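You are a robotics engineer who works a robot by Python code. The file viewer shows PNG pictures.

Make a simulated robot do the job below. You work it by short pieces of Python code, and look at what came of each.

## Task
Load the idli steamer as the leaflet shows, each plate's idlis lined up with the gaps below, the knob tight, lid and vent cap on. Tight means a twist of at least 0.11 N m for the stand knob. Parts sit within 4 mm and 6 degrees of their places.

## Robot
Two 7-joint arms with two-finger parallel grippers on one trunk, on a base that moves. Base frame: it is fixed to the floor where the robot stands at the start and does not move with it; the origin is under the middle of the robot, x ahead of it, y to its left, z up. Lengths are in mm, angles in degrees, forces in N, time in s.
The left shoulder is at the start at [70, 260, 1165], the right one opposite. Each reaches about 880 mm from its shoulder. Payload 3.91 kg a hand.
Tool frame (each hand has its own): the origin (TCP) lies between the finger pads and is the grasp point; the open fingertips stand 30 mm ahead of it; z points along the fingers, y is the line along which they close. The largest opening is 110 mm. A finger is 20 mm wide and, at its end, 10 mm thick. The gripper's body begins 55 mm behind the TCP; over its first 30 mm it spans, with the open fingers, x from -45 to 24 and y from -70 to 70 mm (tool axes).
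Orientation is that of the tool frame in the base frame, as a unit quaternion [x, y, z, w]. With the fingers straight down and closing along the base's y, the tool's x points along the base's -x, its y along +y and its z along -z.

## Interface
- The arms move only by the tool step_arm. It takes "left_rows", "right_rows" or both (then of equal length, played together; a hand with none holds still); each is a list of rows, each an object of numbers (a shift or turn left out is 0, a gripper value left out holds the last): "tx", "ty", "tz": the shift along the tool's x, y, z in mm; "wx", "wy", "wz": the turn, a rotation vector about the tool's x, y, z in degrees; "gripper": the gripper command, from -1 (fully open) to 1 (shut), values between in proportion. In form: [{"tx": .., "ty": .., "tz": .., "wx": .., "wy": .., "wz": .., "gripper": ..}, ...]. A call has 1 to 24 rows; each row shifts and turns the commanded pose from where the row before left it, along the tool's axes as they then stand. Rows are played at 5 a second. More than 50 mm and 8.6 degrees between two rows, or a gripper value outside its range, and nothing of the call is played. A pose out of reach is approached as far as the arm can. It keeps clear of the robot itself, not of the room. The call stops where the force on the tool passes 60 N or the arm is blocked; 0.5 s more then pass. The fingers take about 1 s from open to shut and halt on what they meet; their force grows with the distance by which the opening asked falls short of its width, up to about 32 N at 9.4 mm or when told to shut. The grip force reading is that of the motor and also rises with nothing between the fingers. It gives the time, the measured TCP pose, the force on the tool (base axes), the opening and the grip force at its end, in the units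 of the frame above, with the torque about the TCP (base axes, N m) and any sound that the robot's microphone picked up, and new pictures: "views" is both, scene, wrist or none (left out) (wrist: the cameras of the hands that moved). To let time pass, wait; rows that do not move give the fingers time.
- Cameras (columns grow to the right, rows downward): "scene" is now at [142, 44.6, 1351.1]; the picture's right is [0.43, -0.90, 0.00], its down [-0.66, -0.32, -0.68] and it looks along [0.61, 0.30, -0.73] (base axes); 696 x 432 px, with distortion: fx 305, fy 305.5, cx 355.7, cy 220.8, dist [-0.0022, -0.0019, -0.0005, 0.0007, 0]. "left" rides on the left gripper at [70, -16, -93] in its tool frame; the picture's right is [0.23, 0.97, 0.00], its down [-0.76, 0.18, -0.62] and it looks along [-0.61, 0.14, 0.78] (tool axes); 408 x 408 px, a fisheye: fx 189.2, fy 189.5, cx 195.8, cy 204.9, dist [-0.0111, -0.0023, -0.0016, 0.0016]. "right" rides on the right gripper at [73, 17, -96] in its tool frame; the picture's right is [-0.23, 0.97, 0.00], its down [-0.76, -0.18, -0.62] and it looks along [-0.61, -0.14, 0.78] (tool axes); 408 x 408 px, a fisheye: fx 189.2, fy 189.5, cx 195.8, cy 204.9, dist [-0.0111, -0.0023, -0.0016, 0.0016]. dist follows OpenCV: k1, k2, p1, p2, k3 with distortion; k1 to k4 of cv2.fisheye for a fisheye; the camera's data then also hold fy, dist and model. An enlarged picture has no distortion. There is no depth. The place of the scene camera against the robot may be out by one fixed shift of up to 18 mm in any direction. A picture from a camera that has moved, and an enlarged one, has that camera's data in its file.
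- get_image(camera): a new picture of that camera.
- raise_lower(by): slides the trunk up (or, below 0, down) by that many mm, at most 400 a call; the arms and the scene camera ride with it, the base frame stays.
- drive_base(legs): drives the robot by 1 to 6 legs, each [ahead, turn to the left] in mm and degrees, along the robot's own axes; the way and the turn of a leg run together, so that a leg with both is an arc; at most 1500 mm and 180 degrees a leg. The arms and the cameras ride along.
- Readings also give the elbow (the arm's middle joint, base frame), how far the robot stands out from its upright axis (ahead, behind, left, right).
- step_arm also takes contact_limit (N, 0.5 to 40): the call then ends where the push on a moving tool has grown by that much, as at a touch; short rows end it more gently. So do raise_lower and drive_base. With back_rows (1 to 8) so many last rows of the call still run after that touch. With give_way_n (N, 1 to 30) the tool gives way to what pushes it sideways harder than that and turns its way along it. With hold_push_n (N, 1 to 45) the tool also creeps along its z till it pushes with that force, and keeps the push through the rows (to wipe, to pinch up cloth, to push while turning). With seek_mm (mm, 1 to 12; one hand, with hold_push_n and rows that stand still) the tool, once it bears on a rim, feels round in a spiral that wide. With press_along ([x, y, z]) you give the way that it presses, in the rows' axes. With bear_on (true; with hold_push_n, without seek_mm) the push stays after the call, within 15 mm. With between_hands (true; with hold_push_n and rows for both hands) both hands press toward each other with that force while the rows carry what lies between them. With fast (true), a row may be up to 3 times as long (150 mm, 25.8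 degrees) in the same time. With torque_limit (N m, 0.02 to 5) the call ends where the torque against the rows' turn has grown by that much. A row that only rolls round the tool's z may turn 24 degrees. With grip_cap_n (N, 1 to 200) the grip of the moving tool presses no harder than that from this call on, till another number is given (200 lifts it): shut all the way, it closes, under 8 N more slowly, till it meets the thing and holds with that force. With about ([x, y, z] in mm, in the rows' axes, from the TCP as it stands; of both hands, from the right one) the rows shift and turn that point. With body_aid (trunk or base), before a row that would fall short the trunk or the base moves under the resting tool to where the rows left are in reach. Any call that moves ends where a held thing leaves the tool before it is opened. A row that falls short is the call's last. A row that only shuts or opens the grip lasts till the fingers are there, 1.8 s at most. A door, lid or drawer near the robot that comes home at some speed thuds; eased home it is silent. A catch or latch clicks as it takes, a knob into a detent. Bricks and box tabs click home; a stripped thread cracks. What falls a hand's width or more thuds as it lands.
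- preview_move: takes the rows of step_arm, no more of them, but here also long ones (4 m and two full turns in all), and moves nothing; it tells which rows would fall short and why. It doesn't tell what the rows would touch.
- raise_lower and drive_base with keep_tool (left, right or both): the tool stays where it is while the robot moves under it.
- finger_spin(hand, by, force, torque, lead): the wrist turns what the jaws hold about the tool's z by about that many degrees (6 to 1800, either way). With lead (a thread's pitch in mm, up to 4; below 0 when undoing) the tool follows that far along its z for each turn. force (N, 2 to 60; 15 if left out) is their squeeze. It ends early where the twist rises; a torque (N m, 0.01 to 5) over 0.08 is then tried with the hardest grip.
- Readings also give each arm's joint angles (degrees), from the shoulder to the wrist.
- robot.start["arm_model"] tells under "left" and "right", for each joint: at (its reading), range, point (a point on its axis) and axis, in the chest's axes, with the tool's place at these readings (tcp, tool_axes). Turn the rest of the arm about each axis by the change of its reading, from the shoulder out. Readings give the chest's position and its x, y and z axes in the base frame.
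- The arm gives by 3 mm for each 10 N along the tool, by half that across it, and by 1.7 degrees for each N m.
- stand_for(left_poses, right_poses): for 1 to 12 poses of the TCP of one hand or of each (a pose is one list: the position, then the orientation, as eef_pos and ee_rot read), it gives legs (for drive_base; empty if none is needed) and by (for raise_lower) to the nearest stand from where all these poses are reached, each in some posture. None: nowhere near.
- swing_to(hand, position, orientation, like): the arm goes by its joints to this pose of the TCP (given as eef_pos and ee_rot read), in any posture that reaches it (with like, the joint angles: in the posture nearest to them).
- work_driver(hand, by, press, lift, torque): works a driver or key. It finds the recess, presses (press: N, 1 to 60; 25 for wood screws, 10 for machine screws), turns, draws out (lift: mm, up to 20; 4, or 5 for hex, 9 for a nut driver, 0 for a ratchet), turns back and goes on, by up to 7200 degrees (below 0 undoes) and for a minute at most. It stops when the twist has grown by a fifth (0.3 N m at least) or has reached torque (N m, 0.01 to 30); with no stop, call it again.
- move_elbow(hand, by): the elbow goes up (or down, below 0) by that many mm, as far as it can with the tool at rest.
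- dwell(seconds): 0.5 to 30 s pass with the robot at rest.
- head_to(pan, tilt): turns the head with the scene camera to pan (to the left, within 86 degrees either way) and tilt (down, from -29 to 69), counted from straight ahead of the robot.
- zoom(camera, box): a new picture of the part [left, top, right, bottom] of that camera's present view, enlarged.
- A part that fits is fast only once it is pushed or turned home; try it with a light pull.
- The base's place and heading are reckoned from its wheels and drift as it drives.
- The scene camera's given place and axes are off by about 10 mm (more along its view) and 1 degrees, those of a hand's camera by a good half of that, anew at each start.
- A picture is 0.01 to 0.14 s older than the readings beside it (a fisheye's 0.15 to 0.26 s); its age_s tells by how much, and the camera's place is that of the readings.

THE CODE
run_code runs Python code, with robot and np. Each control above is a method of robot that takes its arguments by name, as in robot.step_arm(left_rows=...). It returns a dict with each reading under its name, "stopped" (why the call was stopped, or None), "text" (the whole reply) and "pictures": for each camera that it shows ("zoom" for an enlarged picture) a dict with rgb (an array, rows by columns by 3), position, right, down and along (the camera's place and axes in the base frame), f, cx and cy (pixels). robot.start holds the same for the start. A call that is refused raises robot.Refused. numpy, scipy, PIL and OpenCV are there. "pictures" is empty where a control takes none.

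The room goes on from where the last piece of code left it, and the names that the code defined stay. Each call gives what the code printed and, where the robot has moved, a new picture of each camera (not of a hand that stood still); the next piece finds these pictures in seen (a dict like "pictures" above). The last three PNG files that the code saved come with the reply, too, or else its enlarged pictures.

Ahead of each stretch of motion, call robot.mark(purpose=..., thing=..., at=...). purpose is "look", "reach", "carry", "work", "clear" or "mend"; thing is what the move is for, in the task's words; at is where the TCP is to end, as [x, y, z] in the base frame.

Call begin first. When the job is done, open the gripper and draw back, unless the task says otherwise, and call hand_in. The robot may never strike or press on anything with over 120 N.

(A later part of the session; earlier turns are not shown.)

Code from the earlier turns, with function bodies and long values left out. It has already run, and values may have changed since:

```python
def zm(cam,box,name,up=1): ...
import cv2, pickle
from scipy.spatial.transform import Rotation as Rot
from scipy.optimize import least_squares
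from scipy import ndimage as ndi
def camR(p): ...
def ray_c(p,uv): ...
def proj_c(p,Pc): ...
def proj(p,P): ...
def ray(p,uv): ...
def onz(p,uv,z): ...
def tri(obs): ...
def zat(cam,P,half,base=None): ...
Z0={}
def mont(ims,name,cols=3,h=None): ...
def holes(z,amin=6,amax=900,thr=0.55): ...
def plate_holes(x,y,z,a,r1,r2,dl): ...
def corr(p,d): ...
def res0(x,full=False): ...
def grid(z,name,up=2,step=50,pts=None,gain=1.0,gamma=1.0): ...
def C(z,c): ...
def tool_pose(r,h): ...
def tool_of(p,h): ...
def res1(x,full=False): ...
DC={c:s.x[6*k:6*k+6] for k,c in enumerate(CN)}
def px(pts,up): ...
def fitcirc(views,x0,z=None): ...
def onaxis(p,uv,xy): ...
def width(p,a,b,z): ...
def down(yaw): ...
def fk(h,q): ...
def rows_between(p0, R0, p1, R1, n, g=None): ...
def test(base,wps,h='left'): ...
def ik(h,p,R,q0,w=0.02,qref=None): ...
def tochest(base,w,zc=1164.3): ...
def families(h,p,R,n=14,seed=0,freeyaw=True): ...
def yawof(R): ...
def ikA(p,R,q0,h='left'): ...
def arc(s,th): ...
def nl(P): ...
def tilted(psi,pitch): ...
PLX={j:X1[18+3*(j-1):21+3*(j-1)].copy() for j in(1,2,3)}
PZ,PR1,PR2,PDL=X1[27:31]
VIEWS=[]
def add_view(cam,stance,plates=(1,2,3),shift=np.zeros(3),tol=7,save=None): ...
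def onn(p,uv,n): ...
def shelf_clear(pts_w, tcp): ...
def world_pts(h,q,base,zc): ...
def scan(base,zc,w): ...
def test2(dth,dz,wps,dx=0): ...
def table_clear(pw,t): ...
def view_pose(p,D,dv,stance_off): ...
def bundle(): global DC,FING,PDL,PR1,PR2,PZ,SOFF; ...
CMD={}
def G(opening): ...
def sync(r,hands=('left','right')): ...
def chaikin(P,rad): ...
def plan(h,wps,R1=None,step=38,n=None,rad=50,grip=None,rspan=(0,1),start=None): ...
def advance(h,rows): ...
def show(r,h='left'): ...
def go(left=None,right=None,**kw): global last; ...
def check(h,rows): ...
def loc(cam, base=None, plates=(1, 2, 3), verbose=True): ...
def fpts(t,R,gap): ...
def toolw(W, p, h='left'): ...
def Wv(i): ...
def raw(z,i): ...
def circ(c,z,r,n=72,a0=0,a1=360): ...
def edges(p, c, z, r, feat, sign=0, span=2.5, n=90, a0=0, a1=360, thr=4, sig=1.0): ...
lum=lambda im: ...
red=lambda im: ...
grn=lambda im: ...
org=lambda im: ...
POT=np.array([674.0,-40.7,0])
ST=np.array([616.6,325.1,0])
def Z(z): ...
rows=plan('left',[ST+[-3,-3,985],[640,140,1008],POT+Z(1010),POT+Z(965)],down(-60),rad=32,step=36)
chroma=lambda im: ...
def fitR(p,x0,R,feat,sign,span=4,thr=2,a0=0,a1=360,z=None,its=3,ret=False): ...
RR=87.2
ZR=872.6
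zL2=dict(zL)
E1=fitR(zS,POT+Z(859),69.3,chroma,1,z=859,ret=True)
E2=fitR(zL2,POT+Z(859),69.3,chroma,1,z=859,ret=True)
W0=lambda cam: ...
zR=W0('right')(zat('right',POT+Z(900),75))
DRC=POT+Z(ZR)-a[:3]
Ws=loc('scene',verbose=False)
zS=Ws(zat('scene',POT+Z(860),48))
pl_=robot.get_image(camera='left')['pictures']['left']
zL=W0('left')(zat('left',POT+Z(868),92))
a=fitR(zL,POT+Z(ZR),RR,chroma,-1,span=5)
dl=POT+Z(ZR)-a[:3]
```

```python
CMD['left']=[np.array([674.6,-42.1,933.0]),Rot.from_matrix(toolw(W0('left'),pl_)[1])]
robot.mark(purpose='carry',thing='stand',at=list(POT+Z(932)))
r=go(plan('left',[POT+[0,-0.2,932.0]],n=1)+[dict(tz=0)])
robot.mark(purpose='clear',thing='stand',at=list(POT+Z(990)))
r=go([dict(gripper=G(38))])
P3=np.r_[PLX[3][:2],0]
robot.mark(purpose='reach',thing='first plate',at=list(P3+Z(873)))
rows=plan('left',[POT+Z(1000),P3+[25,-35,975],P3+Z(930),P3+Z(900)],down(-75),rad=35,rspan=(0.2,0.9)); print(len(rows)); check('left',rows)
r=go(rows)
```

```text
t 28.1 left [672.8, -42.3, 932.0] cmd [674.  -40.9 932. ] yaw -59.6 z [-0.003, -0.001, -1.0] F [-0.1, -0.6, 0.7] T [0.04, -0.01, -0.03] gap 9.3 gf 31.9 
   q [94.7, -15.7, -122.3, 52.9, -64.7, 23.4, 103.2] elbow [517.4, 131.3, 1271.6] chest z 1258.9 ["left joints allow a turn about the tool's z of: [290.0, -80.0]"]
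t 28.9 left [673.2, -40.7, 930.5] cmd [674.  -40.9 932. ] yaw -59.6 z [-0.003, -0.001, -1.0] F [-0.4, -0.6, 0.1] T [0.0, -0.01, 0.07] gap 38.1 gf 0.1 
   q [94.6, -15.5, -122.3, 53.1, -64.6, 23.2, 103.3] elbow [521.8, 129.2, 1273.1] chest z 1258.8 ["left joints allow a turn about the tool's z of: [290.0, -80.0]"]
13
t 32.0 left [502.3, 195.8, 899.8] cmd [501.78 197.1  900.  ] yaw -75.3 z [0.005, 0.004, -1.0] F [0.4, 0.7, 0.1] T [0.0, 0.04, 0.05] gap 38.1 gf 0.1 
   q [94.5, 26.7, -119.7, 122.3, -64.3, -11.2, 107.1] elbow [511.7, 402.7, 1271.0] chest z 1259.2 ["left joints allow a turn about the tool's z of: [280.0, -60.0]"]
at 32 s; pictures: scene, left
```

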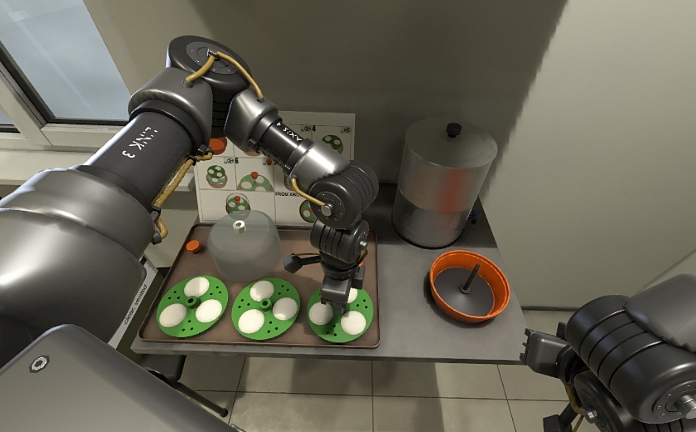

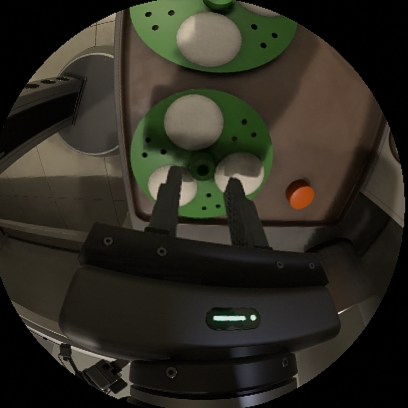

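```python
Wl=loc('left',plates=(2,3)); pl_=VIEWS[-1]['pic']; tw,Rw=toolw(Wl,pl_); print(tw,yawof(Rw),Rw[:,2])
zA=Wl(zat('left',P3+Z(845),66))
ic=[P3[:2]+42*np.array([np.cos(PLX[3][2]+np.radians(60+120*k)),np.sin(PLX[3][2]+np.radians(60+120*k))]) for k in range(3)]
grid(zA,'a.png',3,pts=proj(zA,np.r_[circ(P3,PZ+15.5,12,24),circ(P3,PZ+15.5,5.75,12),fpts(tw,Rw,38.1),np.concatenate([circ(c,PZ,27,24) for c in ic])]),gamma=0.6)
Ws=loc('scene'); zS=Ws(zat('scene',POT+Z(885),44))
zR=W0('right')(zat('right',POT+Z(890),62))
E=np.concatenate([edges(zR,POT,ZR,RR,red,-1,span=5,a0=a0,a1=a1) for a0,a1 in((-50,40),)])
print(len(E))
grid(zR,'b.png',3,pts=proj(zR,circ(POT,ZR,RR,36)),gamma=0.7); grid(zS,'c.png',2,gamma=0.6,pts=proj(zS,[POT+Z(z) for z in(840.5,925,937)]));
```

```text
left 2 6 offset [-1.62 -0.93]
left 3 8 offset [-1.7  -0.61]
left dv [ 0.73  0.4   0.39  0.07  0.01 -0.06] rms 0.17586692239041987
[502.21 196.77 900.29] -75.2467534687703 [ 0.01  0.   -1.  ]
scene 1 9 offset [-0.36 -0.04]
scene 2 9 offset [-0.57 -0.1 ]
scene 3 6 offset [-0.87 -0.35]
scene dv [ 0.02  0.09 -0.05 -0.    0.01  0.02] rms 0.08155785045028267
83
at 32 s; pictures: a.png, b.png, c.png
```

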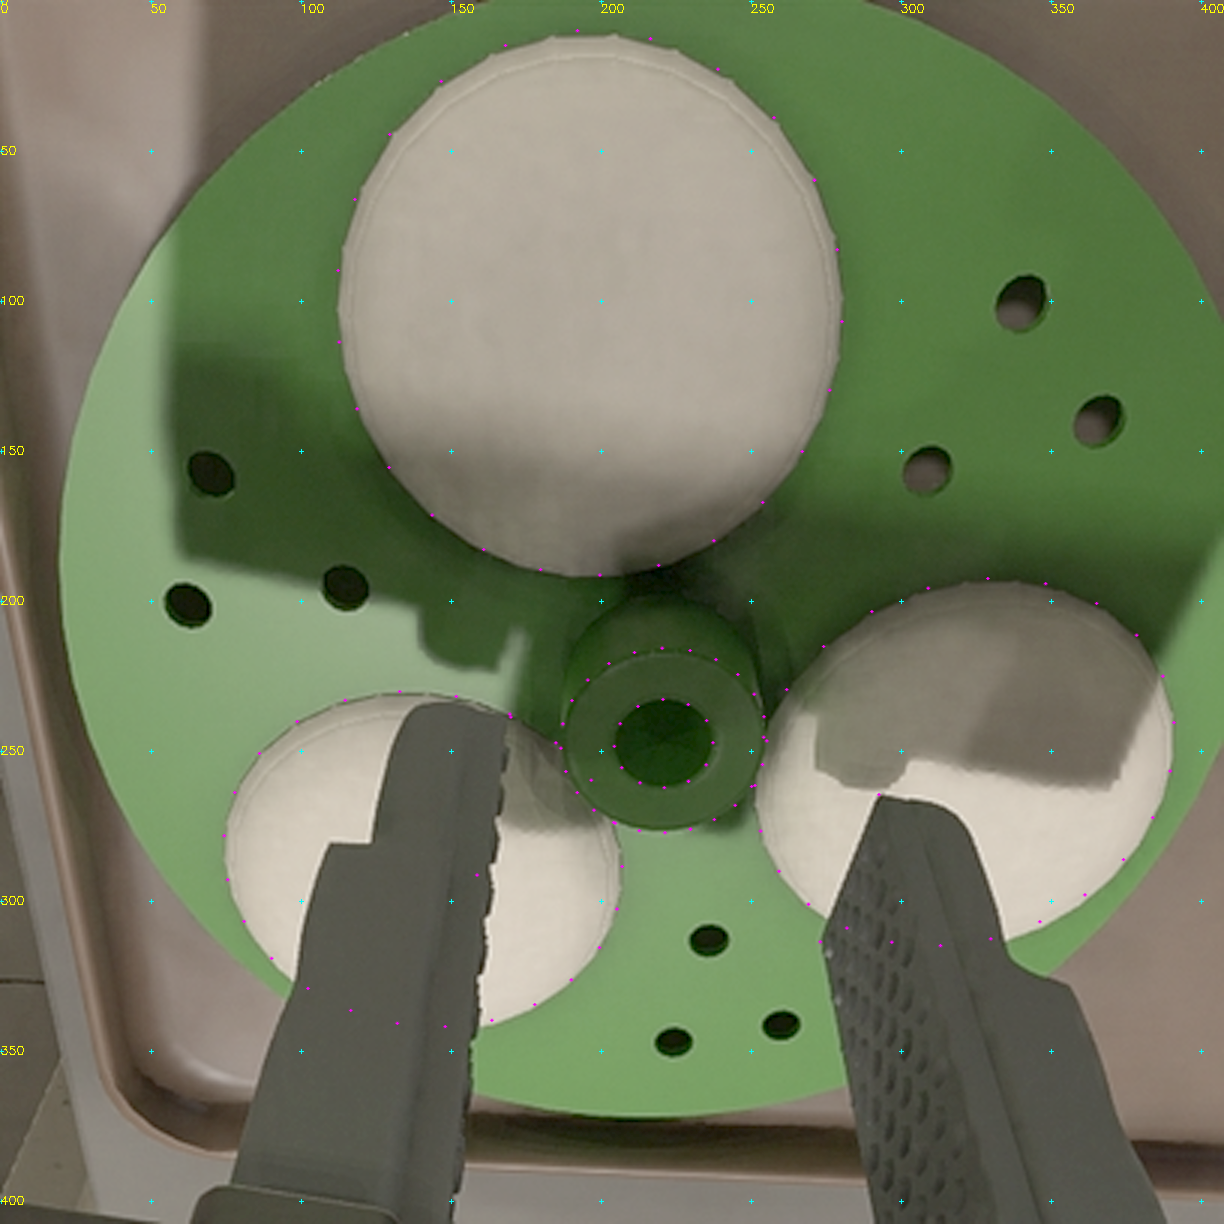

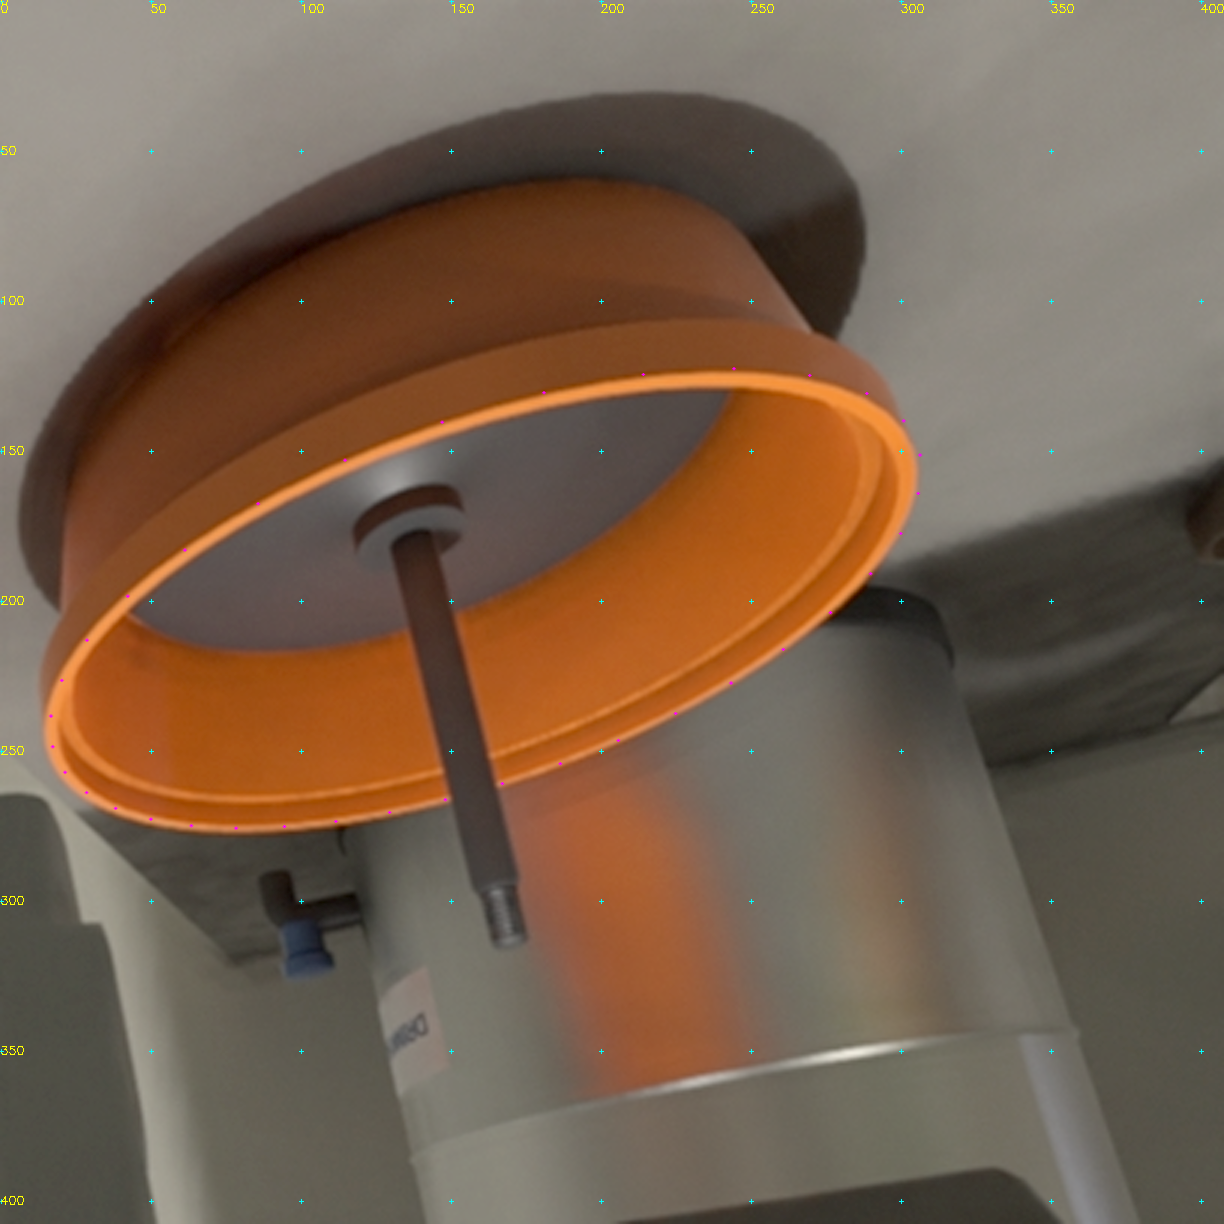

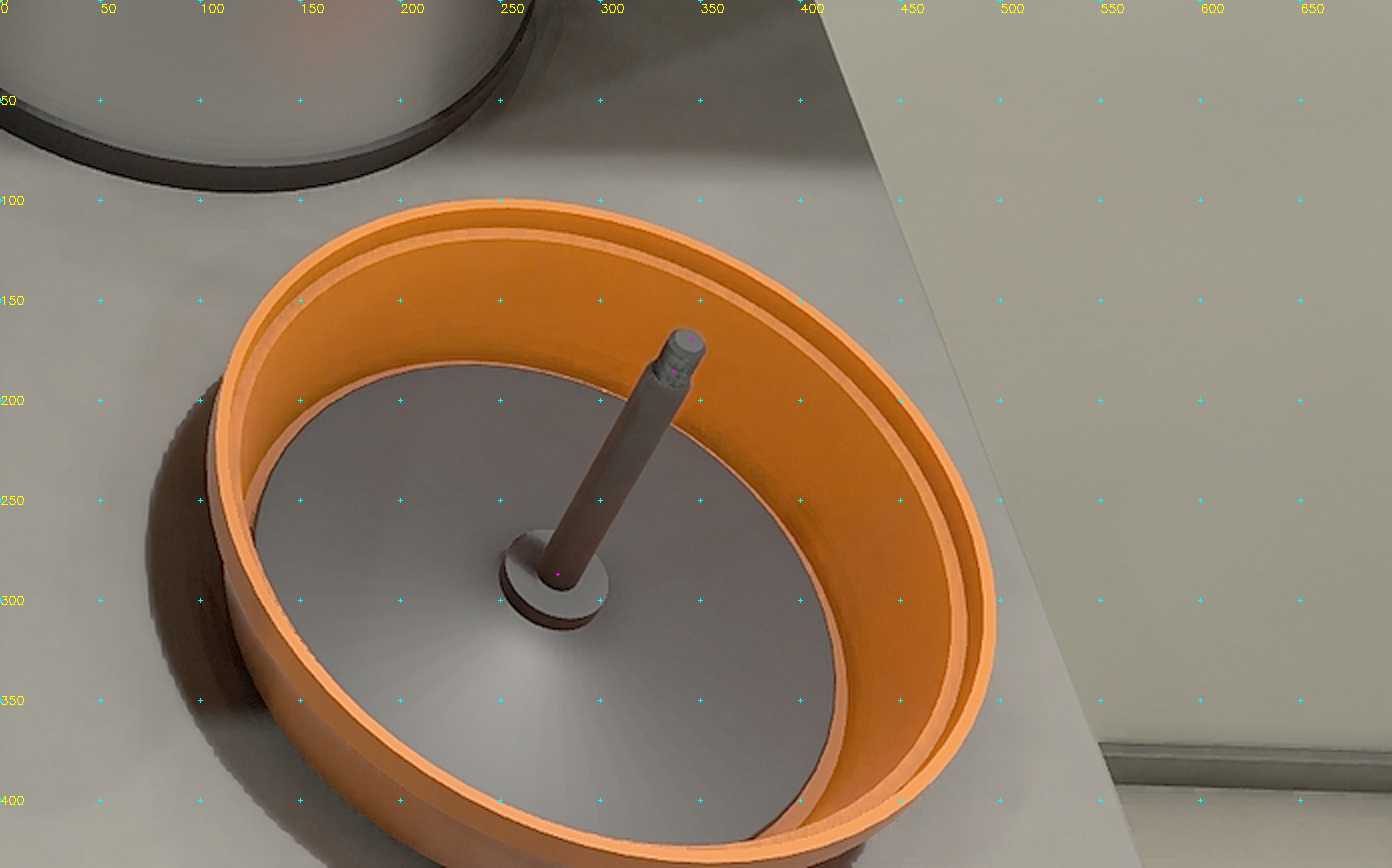

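```python
def locR(verbose=True):
    global DRC
    z=W0('right')(zat('right',POT+Z(890),62)); x=POT+Z(ZR)-DRC
    for it in range(3):
        E=np.concatenate([edges(z,x[:2],x[2],RR,lambda im:im[...,0]+im[...,1]-1.5*im[...,2],-1,span=5 if it==0 else 2.5,thr=6,n=120)])
        def f(v):
            Cc=proj(z,circ(v[:2],v[2],RR,720)); return np.linalg.norm(E[:,None]-Cc[None],axis=2).min(1) if 0 else np.array([cv2.pointPolygonTest(Cc.astype(np.float32),(float(a),float(b)),True) for a,b in E])
        s=least_squares(f,x,loss='cauchy',f_scale=0.4,diff_step=2e-4); x=s.x
    DRC=POT+Z(ZR)-x
    if verbose: print('right shift',DRC,np.median(np.abs(s.fun)),len(E))
    def W(p): q=W0('right')(p); q['position']=q['position']+DRC; return q
    return W
DRC=np.zeros(3); Wr=locR()
zR2=dict(zR); zR2['position']=zR['position']+DRC
print('tip',tri([(zS,px((687,344),2)),(zR2,px((509,939),3))]),'collar',tri([(zS,px((556,575),2)),(zR2,px((411,539),3))]))
print('scene only',onz(zS,px((687,344),2),936),onz(zS,px((556,575),2),840.4))
b=robot.get_image(camera='right')['pictures']['right']; print(proj(Wr(b),[P3+Z(PZ)]+[np.r_[c,PZ] for c in ic]))
zI=Wr(robot.zoom(camera='right',box=[352,84,388,120])['pictures']['zoom'])
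grid(zI,'a.png',3,pts=proj(zI,np.concatenate([np.r_[circ(c,PZ,27,24),[np.r_[c,PZ+h] for h in(0,4,8,12)]] for c in ic])),gamma=0.8)
zJ=Wv(1)(Z0['left',3]); grid(zJ,'b.png',3,pts=proj(zJ,np.concatenate([np.r_[circ(c,PZ,27,24),[np.r_[c,PZ+h] for h in(0,4,8,12)]] for c in ic])));
```

```text
right shift [ 0.88  1.71 -1.22] 0.25365547542341593 118
tip (array([673.41, -40.28, 935.58]), [0.10580943506056255, 0.10580943506061696]) collar (array([672.9 , -40.35, 841.47]), [0.08427695021253351, 0.08427695021259551])
scene only [[673.14 -40.29 936.  ]] [[673.6  -40.44 840.4 ]]
[[394.35  90.2 ]
 [383.22 103.32]
 [409.09  86.44]
 [389.75  79.46]]
at 32 s; pictures: a.png, b.png
```

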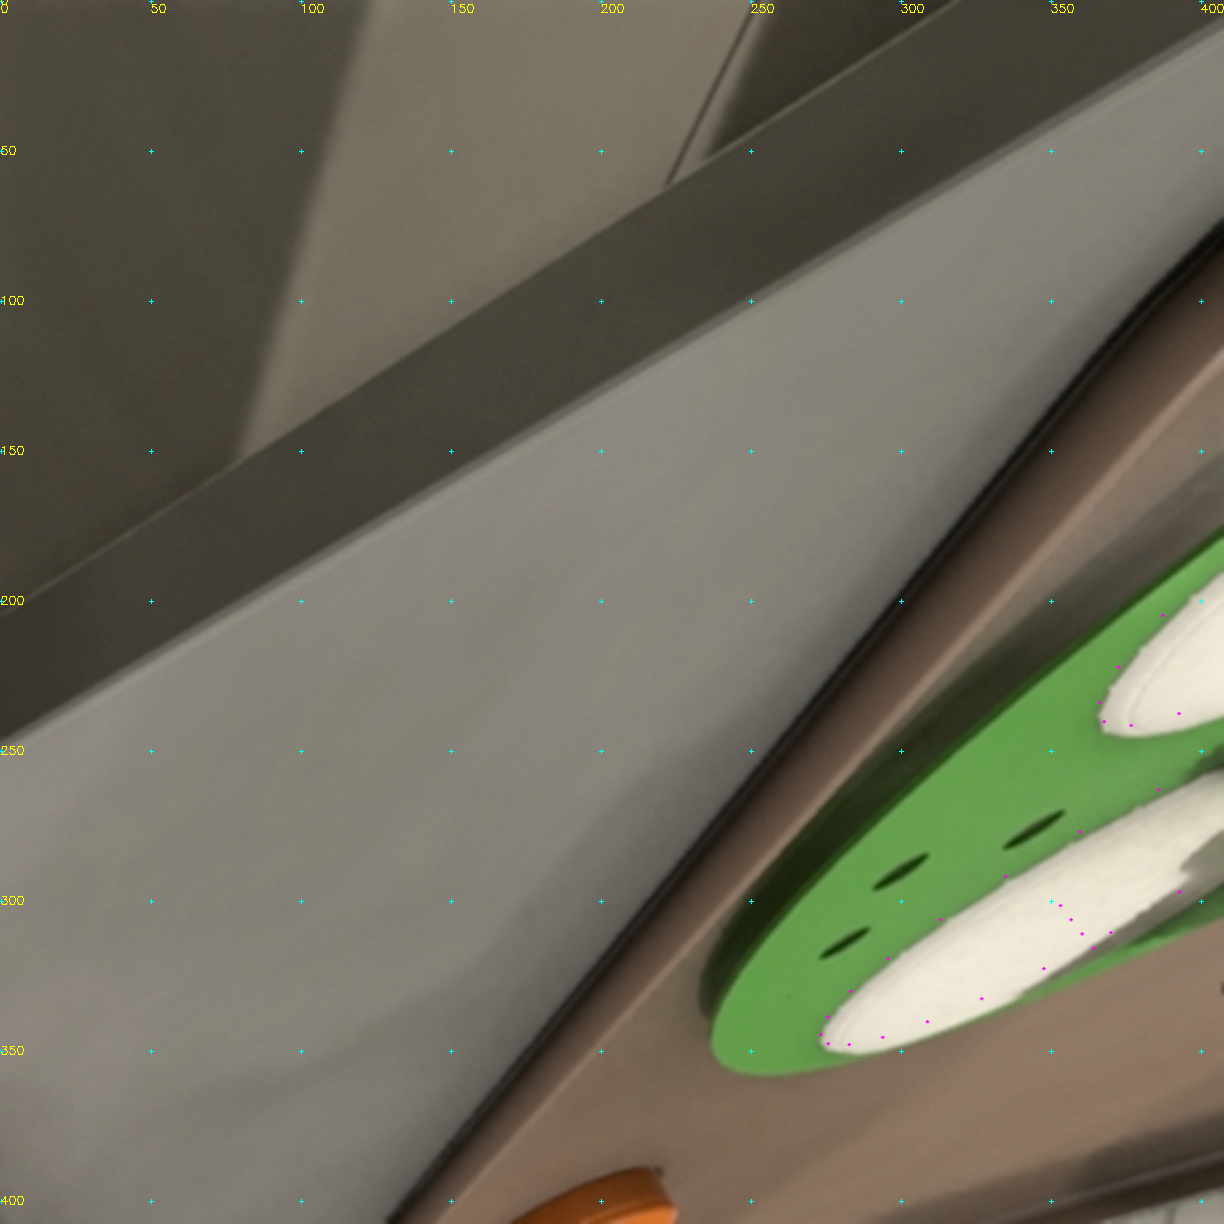

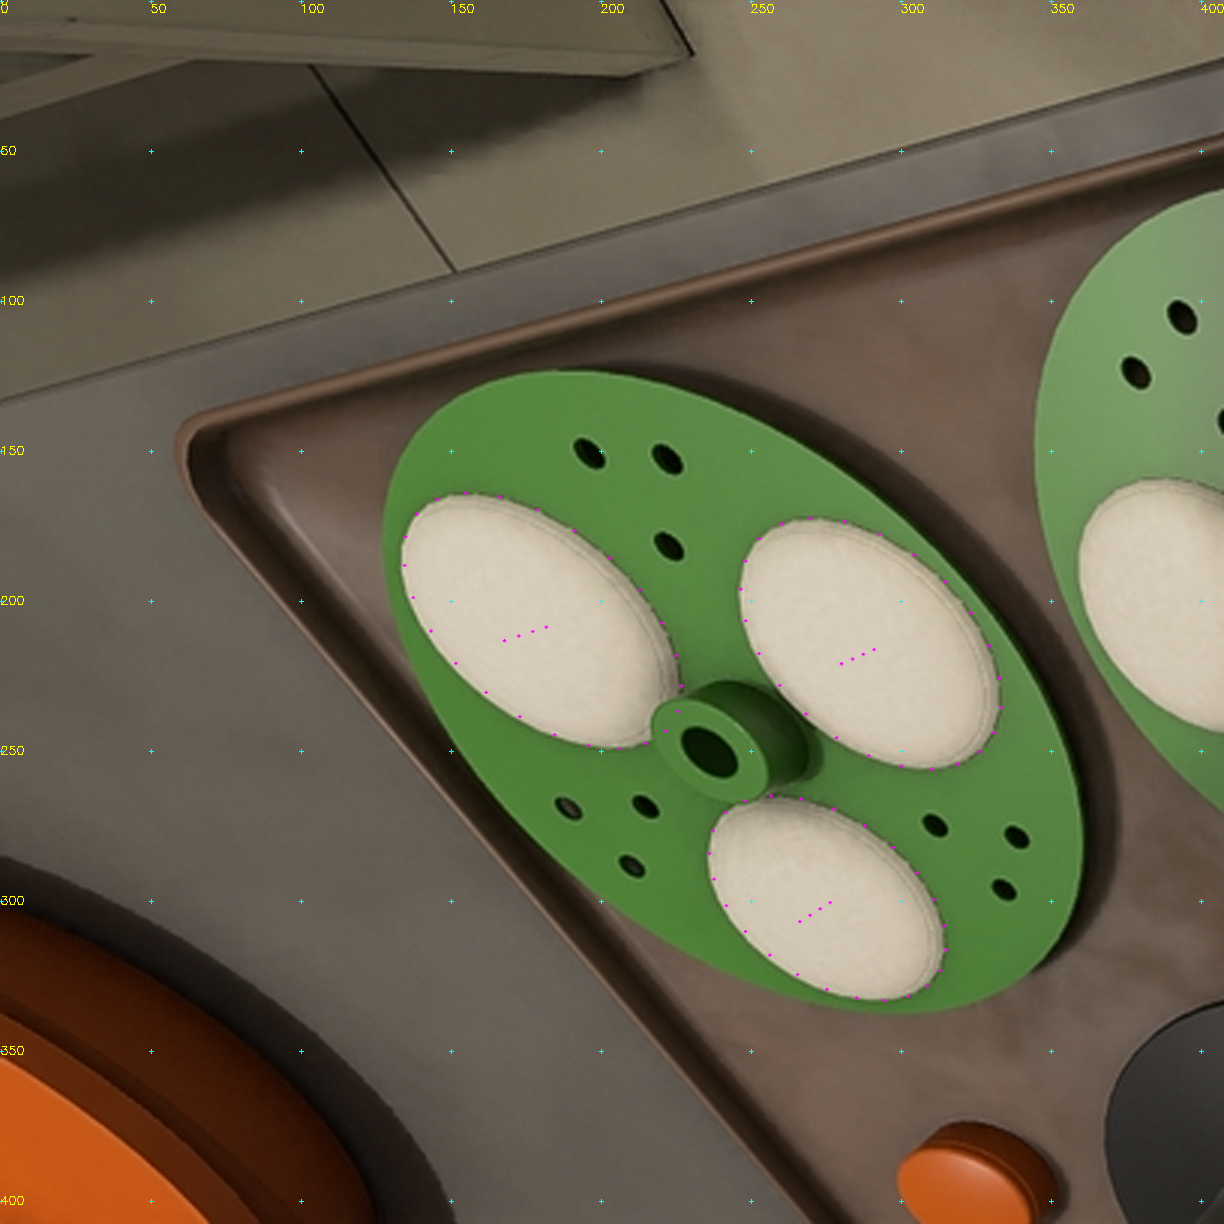

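```python
ROD=np.array([673.4,-40.35,0])
CMD['left']=[tw,Rot.from_matrix(Rw)]
robot.mark(purpose='reach',thing='first plate',at=list(P3+Z(872.5)))
r=go(plan('left',[P3+Z(879)],down(-75),n=3,grip=G(32)))
r=go([dict(tz=3.3),dict(tz=3.2)],contact_limit=3)
if not r['stopped']: r=go([dict(gripper=1.0)])
def plate_pose(cam,W,guess,zc=None,half=None,verbose=True,tilt=True):
    # guess: x,y,z,gap angle (rad); returns fitted x,y,z,angle,tilt from the holes
    base=robot.get_image(camera=cam)['pictures'][cam]
    M=plate_holes(*guess,PR1,PR2,PDL); uv=proj(W(base),M); H,Wd=base['rgb'].shape[:2]
    l,t=uv.min(0)-9; r_,b=uv.max(0)+9
    z=W(robot.zoom(camera=cam,box=[float(max(l,0)),float(max(t,0)),float(min(r_,Wd)),float(min(b,H))])['pictures']['zoom'])
    h=holes2(z,guess)
    return z,h
def holes2(z,guess,tol=7):
    # find each hole near its predicted place by the contrast in greenness
    im=z['rgb'].astype(float); gr=(im[...,1]-0.5*(im[...,0]+im[...,2]))/(im.sum(2)/3+25)
    M=plate_holes(*guess,PR1,PR2,PDL); out=[]; H,W=gr.shape
    for k,P in enumerate(M):
        # rectified patch on the plate's plane, 0.2 mm a pixel
        g=np.arange(-tol-4,tol+4.01,0.2); X,Y=np.meshgrid(g,g); uv=proj(z,np.c_[X.ravel()+P[0],Y.ravel()+P[1],np.full(X.size,P[2])])
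        if proj(z,P)[0].min()<3 or proj(z,P)[0][0]>W-3 or proj(z,P)[0][1]>H-3: continue
        A=ndi.map_coordinates(gr,[uv[:,1],uv[:,0]],order=1,mode='nearest').reshape(X.shape)
        Lm=np.log(ndi.map_coordinates(im[...,1],[uv[:,1],uv[:,0]],order=1,mode='nearest').reshape(X.shape)+8)
        gg=np.arange(-4,4.01,0.2); rr=np.hypot(*np.meshgrid(gg,gg)); T_=np.clip((rr-2.5)/0.5,-1,1); 
        best=None
        for F in(A,Lm):
            c=cv2.matchTemplate(F.astype(np.float32),T_.astype(np.float32),cv2.TM_CCOEFF_NORMED); i,j=np.unravel_index(c.argmax(),c.shape)
            if best is None or c[i,j]>best[0]: best=(c[i,j],i,j)
        c,i,j=best
        if c>0.75 and A[i:i+41,j:j+41][rr>3.3].mean()>0.12: out.append((k,proj(z,P+[-tol+0.2*j,-tol+0.2*i,0])[0],c))
    return out
def fitplate(views,guess,tilt=False,zprior=None):
    def f(x):
        M=plate_holes(0,0,0,x[3],PR1,PR2,PDL)
        if tilt: M=Rot.from_rotvec(np.r_[x[4:6],0]).apply(M)
        M=M+x[:3]
        r=[np.cross(M[k]-z['position'],ray(z,uv)[0]) for z,hs in views for k,uv,c in hs]
        r=np.concatenate(r)
        return np.r_[r,(x[2]-zprior)*3] if zprior else r
    s=least_squares(f,np.r_[guess,[0,0] if tilt else []],loss='cauchy',f_scale=0.25)
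    x=s.x.copy(); x[3:]=np.degrees(x[3:]); print('  plate',x,'res',np.median(np.abs(s.fun)).round(3),[len(h) for z,h in views]); return s.x
pl_=robot.get_image(camera='left')['pictures']['left']; tw,Rw=toolw(W0('left'),pl_)
g=[P3[0],P3[1],PZ,PLX[3][2]]; v=plate_pose('left',W0('left'),g); x=fitplate([v],g,True)
print('in tool',Rw.T@(x[:3]-tw),'rel angle',np.degrees(x[3])-yawof(Rw))
grid(v[0],'a.png',2,pts=[h[1] for h in v[1]],gamma=0.6);
```

```text
t 33.2 left [499.9, 196.1, 877.6] cmd [501.78 197.1  879.  ] yaw -75.1 z [-0.003, -0.0, -1.0] F [0.2, 1.1, -0.1] T [-0.01, 0.01, 0.01] gap 32.1 gf 0.1 
   q [91.4, 26.7, -120.3, 119.8, -63.1, -12.9, 104.7] elbow [514.4, 403.1, 1254.6] chest z 1259.1 ["left joints allow a turn about the tool's z of: [280.0, -70.0]"]
t 34.4 left [500.8, 197.6, 872.1] cmd [500.8 197.6 872.1] yaw -75.3 z [-0.003, -0.0, -1.0] F [0.0, -0.3, -0.3] T [-0.02, 0.0, 0.01] gap 32.1 gf 0.0 
   q [91.3, 26.4, -121.5, 119.3, -61.9, -13.4, 104.2] elbow [510.7, 401.5, 1251.6] chest z 1259.9 ["left joints allow a turn about the tool's z of: [280.0, -70.0]", "stopped in row 2 (left hand): the force on the tool changed by as much as was asked; the commanded pose now lies on the row's line, as far along as the tool got"]
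  plate [502.2  196.97 834.5  -50.56  -0.59  -0.39] res 0.026 [9]
in tool [-1.23  0.17 38.96] rel angle 24.56158396042882
at 34 s; pictures: scene, left, a.png
```

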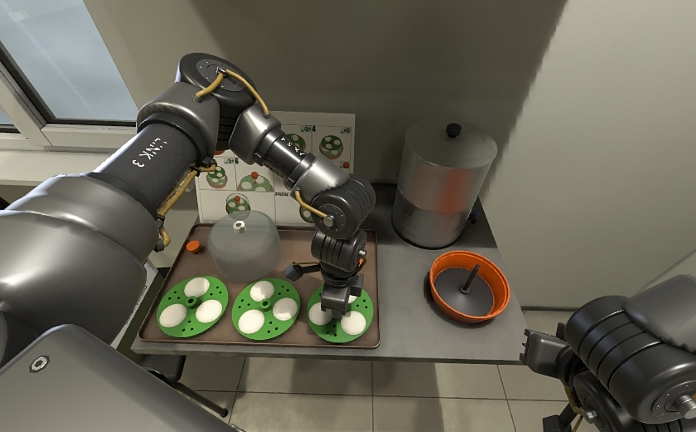

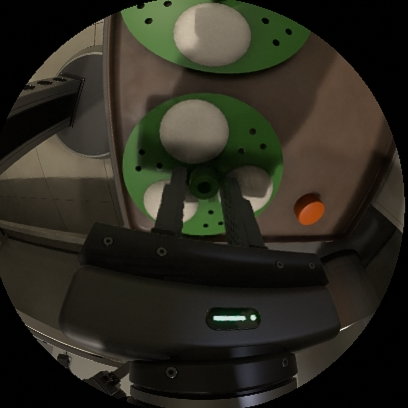

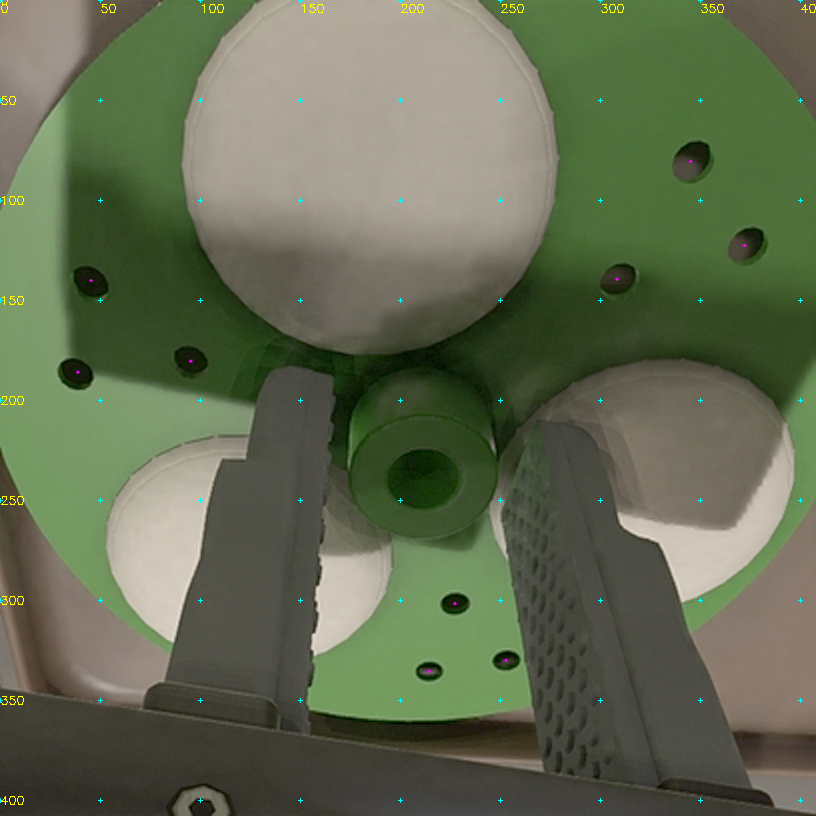

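```python
robot.mark(purpose='reach',thing='first plate',at=list(P3+Z(873)))
r=go([dict(tx=-0.8,tz=0.6,gripper=G(25)),dict(gripper=1.0)])
pl_=robot.get_image(camera='left')['pictures']['left']; tw,Rw=toolw(W0('left'),pl_)
v=plate_pose('left',W0('left'),g); x=fitplate([v],g,True)
print('in tool',Rw.T@(x[:3]-tw),'rel angle',np.degrees(x[3])-yawof(Rw),Rw[:,2])
grid(v[0],'a.png',2,pts=[h[1] for h in v[1]],gamma=0.6);
```

```text
t 35.2 left [502.1, 196.3, 873.5] cmd [501.   196.83 871.5 ] yaw -75.3 z [-0.003, -0.0, -1.0] F [-0.9, -0.3, 0.2] T [0.01, 0.02, 0.0] gap 22.9 gf 32.2 
   q [91.3, 26.3, -121.4, 119.0, -61.9, -13.3, 104.2] elbow [513.6, 400.9, 1251.9] chest z 1259.9 ["left joints allow a turn about the tool's z of: [280.0, -70.0]"]
  plate [501.35 197.48 834.92 -50.39  -0.4   -0.83] res 0.047 [8]
in tool [-0.07 -0.07 38.55] rel angle 24.768452276512605 [-0. -0. -1.]
at 35 s; pictures: scene, left, a.png
```

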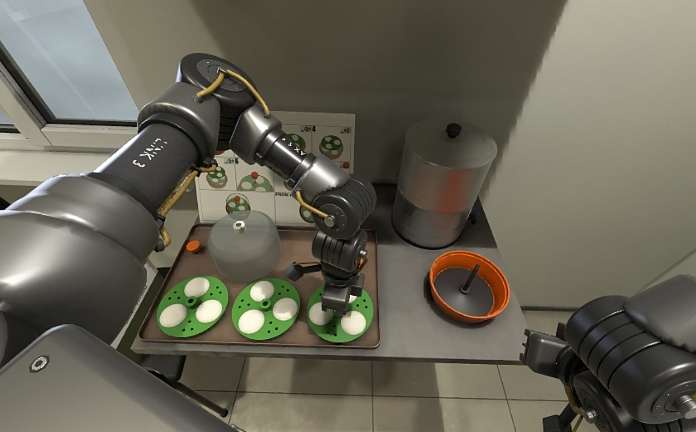

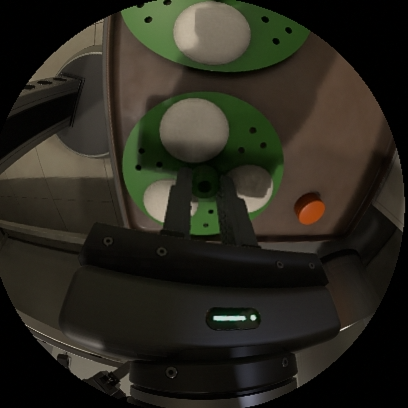

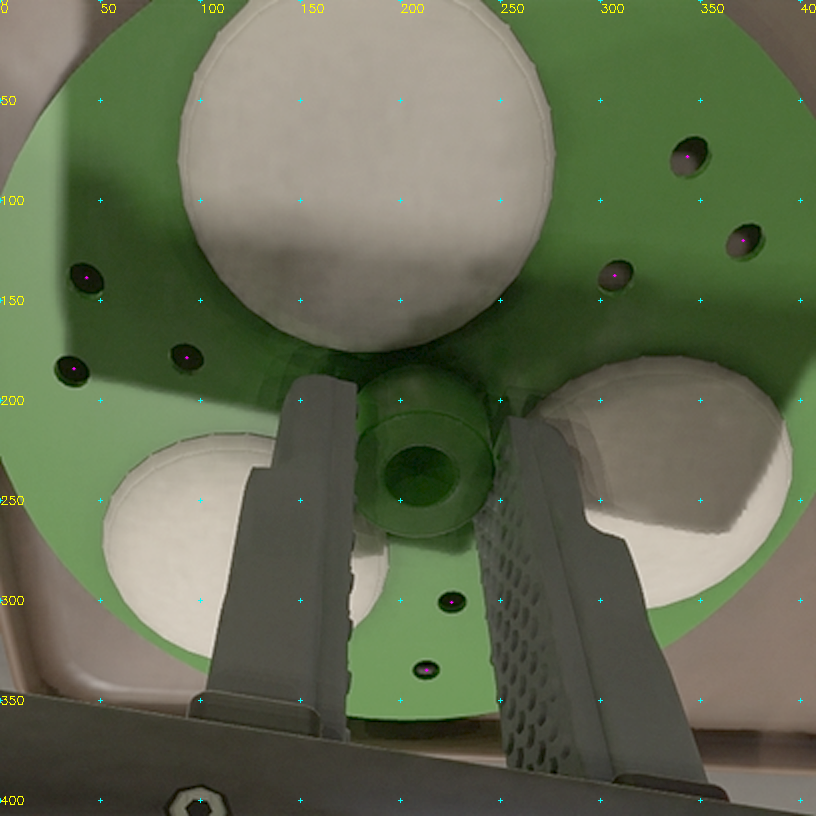

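```python
CMD['left']=[np.array([501.8,197.3,873.3]),Rot.from_matrix(Rw)]
robot.mark(purpose='carry',thing='first plate',at=list(ROD+Z(891)))
rows=plan('left',[P3+Z(925),[575,95,1010],ROD+Z(1014),ROD+Z(996)],down(-60),rad=40,step=32,rspan=(0.1,0.85)); print(len(rows)); check('left',rows)
r=go(rows)
def locS():
    base=robot.get_image(camera='scene')['pictures']['scene']
    z=W0('scene')(zat('scene',POT+Z(ZR),46,base)); a=fitR(z,POT+Z(ZR),RR,chroma,-1,span=3,z=ZR); print('  scene rim',a)
    d=np.r_[POT[:2]-a[:2],0]
    def W(p): q=W0('scene')(p); q['position']=q['position']+d; return q
    return W
def held_plate(gap_deg,zt):
    pl_=robot.get_image(camera='left')['pictures']['left']; tw,Rw=toolw(W0('left'),pl_)
    g=[tw[0],tw[1],tw[2]-zt,np.radians(gap_deg)]
    v=plate_pose('left',W0('left'),g); x=fitplate([v],g,True)
    print('  in tool',Rw.T@(x[:3]-tw),'tool',tw,'yaw',yawof(Rw),Rw[:,2].round(4).tolist())
    Ws=locS(); Wr=locR()
    vs=plate_pose('scene',Ws,x[:4]); vr=plate_pose('right',Wr,x[:4])
    y=fitplate([vs,vr],x[:4],True); y2=fitplate([vs],x[:4],False,zprior=y[2])
    zR=Wr(zat('right',ROD+Z(925),62))
    grid(vs[0],'a.png',2,pts=[h[1] for h in vs[1]],gamma=0.7)
    grid(zR,'b.png',2.5,pts=proj(zR,np.r_[plate_holes(*y[:4],PR1,PR2,PDL),[ROD+Z(936)]]),gamma=0.7)
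    return y,tw,Rw
y,tw,Rw=held_plate(-35.3,38.5)
```

```text
14
t 38.6 left [673.0, -41.8, 994.1] cmd [673.4  -40.35 996.  ] yaw -60.2 z [-0.003, 0.002, -1.0] F [-0.1, -0.5, -1.8] T [-0.02, 0.02, -0.02] gap 22.5 gf 32.0 
   q [100.3, -14.4, -117.4, 55.2, -70.4, 25.2, 101.7] elbow [515.8, 138.0, 1311.7] chest z 1262.4 ["left joints allow a turn about the tool's z of: [300.0, -80.0]"]
  plate [672.8  -40.6  954.15 -35.5   -0.03   0.25] res 0.062 [8]
  in tool [ 0.09  0.03 38.31] tool [672.98 -40.72 992.45] yaw -60.042382504536064 [-0.0044, 0.0007, -1.0]
  scene rim [673.94 -40.94 872.6   87.14   0.06  47.  ]
right shift [ 1.04  2.13 -1.14] 0.2634217423765972 111
  plate [673.37 -39.42 956.42 -35.68  -0.23   0.09] res 0.028 [6, 1]
  plate [673.39 -39.37 956.42 -35.52] res 0.044 [6]
at 39 s; pictures: scene, left, a.png, b.png
```

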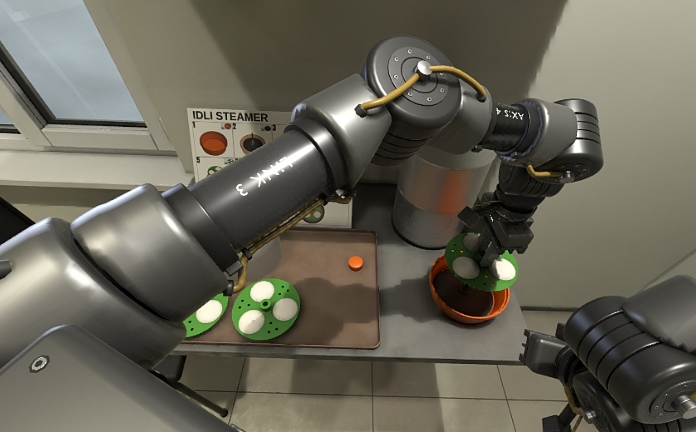

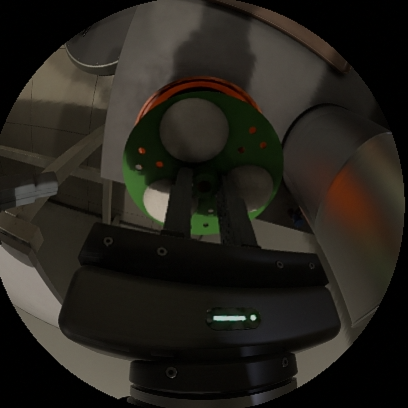

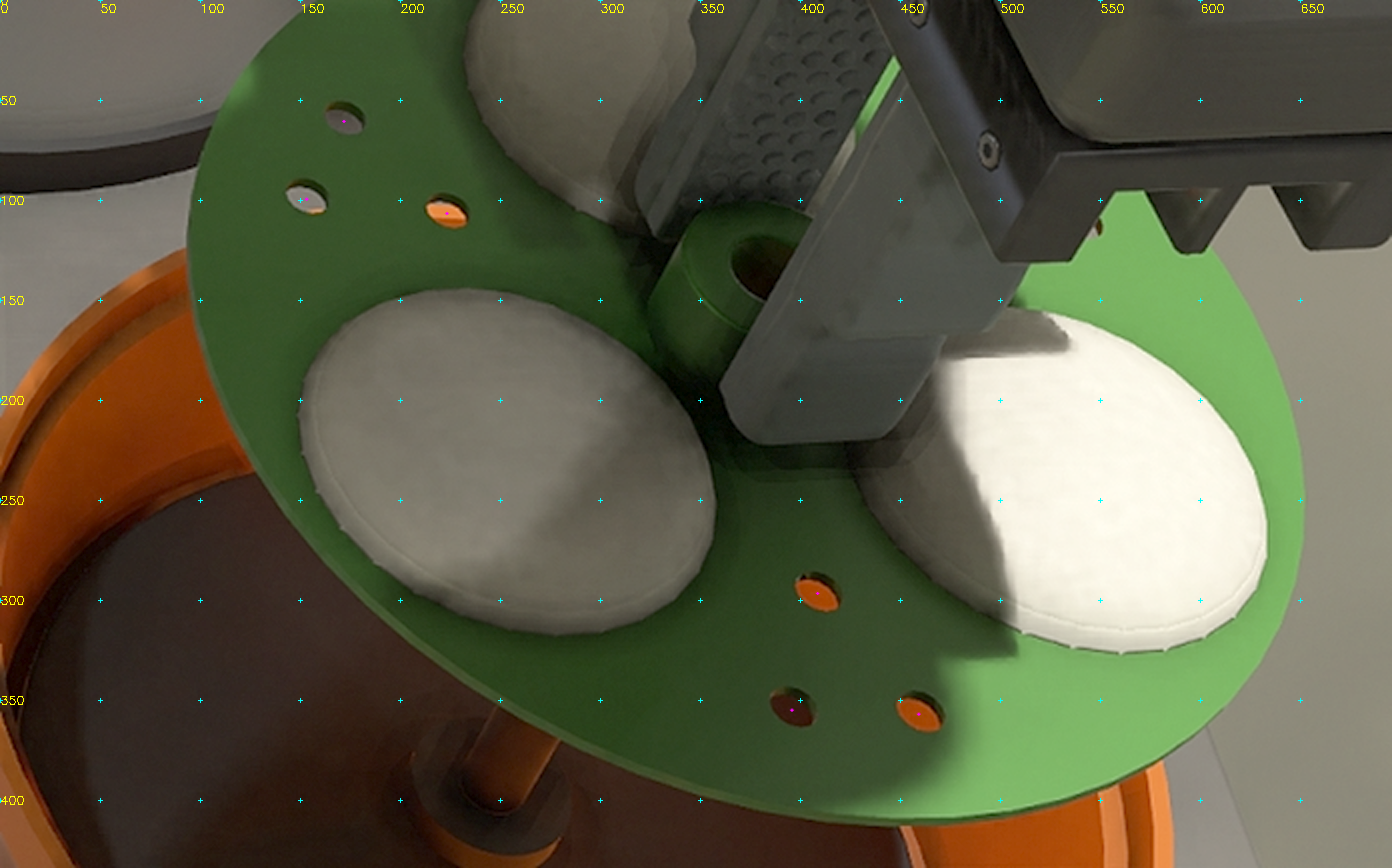

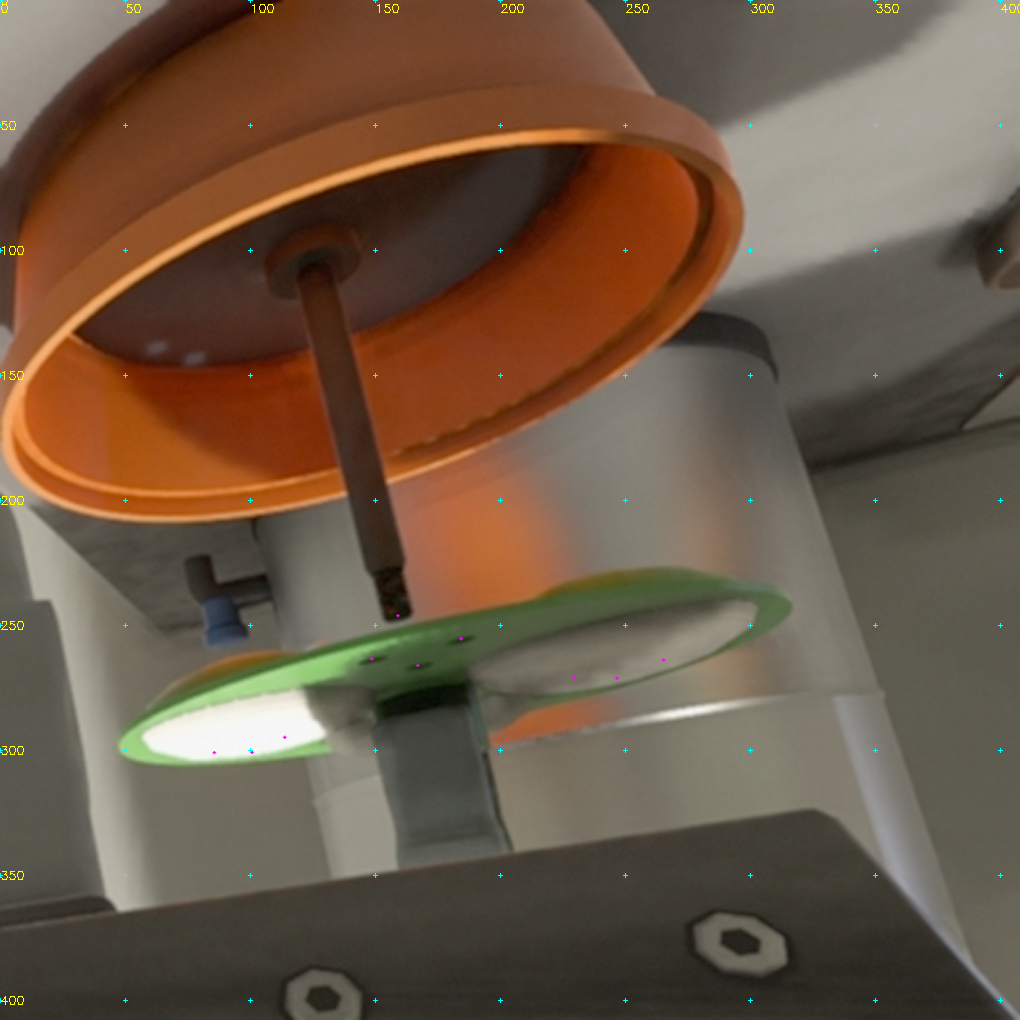

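```python
def rebase(p,Rw): CMD['left']=[np.array(p,float),Rot.from_matrix(Rw)]
RC=CMD['left'][1]
CMD['left'][0]=np.array([y[0],y[1]-0.5,y[2]+38.3])
robot.mark(purpose='carry',thing='first plate',at=list(ROD+Z(891)))
rows=plan('left',[ROD+Z(990)],n=1); st_=(ROD+Z(990),RC)
rows+=plan('left',[ROD+Z(896)],n=7,start=st_)+[dict(tz=2.5)]*4
r=go(rows,contact_limit=4.5)
def seated(gap_deg,zplate):
    pl_=robot.get_image(camera='left')['pictures']['left']
    zL=W0('left')(zat('left',POT+Z(868),105,pl_))
    a=fitR(zL,POT+Z(ZR),RR,chroma,-1,span=5); dl=POT+Z(ZR)-a[:3]; print('  rim left',a)
    def Wl(p): q=W0('left')(p); q['position']=q['position']+dl; return q
    tw,Rw=toolw(Wl,pl_); print('  tool',tw,yawof(Rw),Rw[:,2].round(4).tolist())
    g=[ROD[0],ROD[1],zplate,np.radians(gap_deg)]
    v=plate_pose('left',Wl,g); x=fitplate([v],g,True); print('  in tool',Rw.T@(x[:3]-tw))
    Ws=locS(); vs=plate_pose('scene',Ws,g)
    if len(vs[1])>=3: x=fitplate([v,vs],g,True)
    grid(v[0],'a.png',2,pts=[h[1] for h in v[1]],gamma=0.6)
    return x,tw,Rw
x,tw,Rw=seated(-35.5,852.4)
```

```text
t 43.8 left [673.1, -41.1, 891.0] cmd [673.1 -41.1 891. ] yaw -60.2 z [-0.003, 0.002, -1.0] F [0.1, -0.5, 0.1] T [-0.01, 0.03, 0.01] gap 22.5 gf 32.1 
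   q [89.0, -17.4, -124.4, 46.7, -63.3, 22.0, 99.8] elbow [513.0, 119.4, 1236.7] chest z 1262.6 ["left joints allow a turn about the tool's z of: [290.0, -100.0]", "stopped in row 12 (left hand): the force on the tool changed by as much as was asked; the commanded pose now lies on the row's line, as far along as the tool got"]
  rim left [673.51 -41.89 871.42  87.2    0.05  66.  ]
  tool [674.41 -39.19 892.19] -60.08768059699728 [-0.0034, 0.0004, -1.0]
  plate [674.36 -39.18 853.59 -35.43  -0.1    0.26] res 0.021 [6]
  in tool [-0.05  0.07 38.6 ]
  scene rim [674.06 -40.82 872.6   87.19   0.05  50.  ]
  plate [674.38 -39.21 853.93 -35.48  -0.03   0.19] res 0.053 [6, 6]
at 44 s; pictures: scene, left, a.png
```

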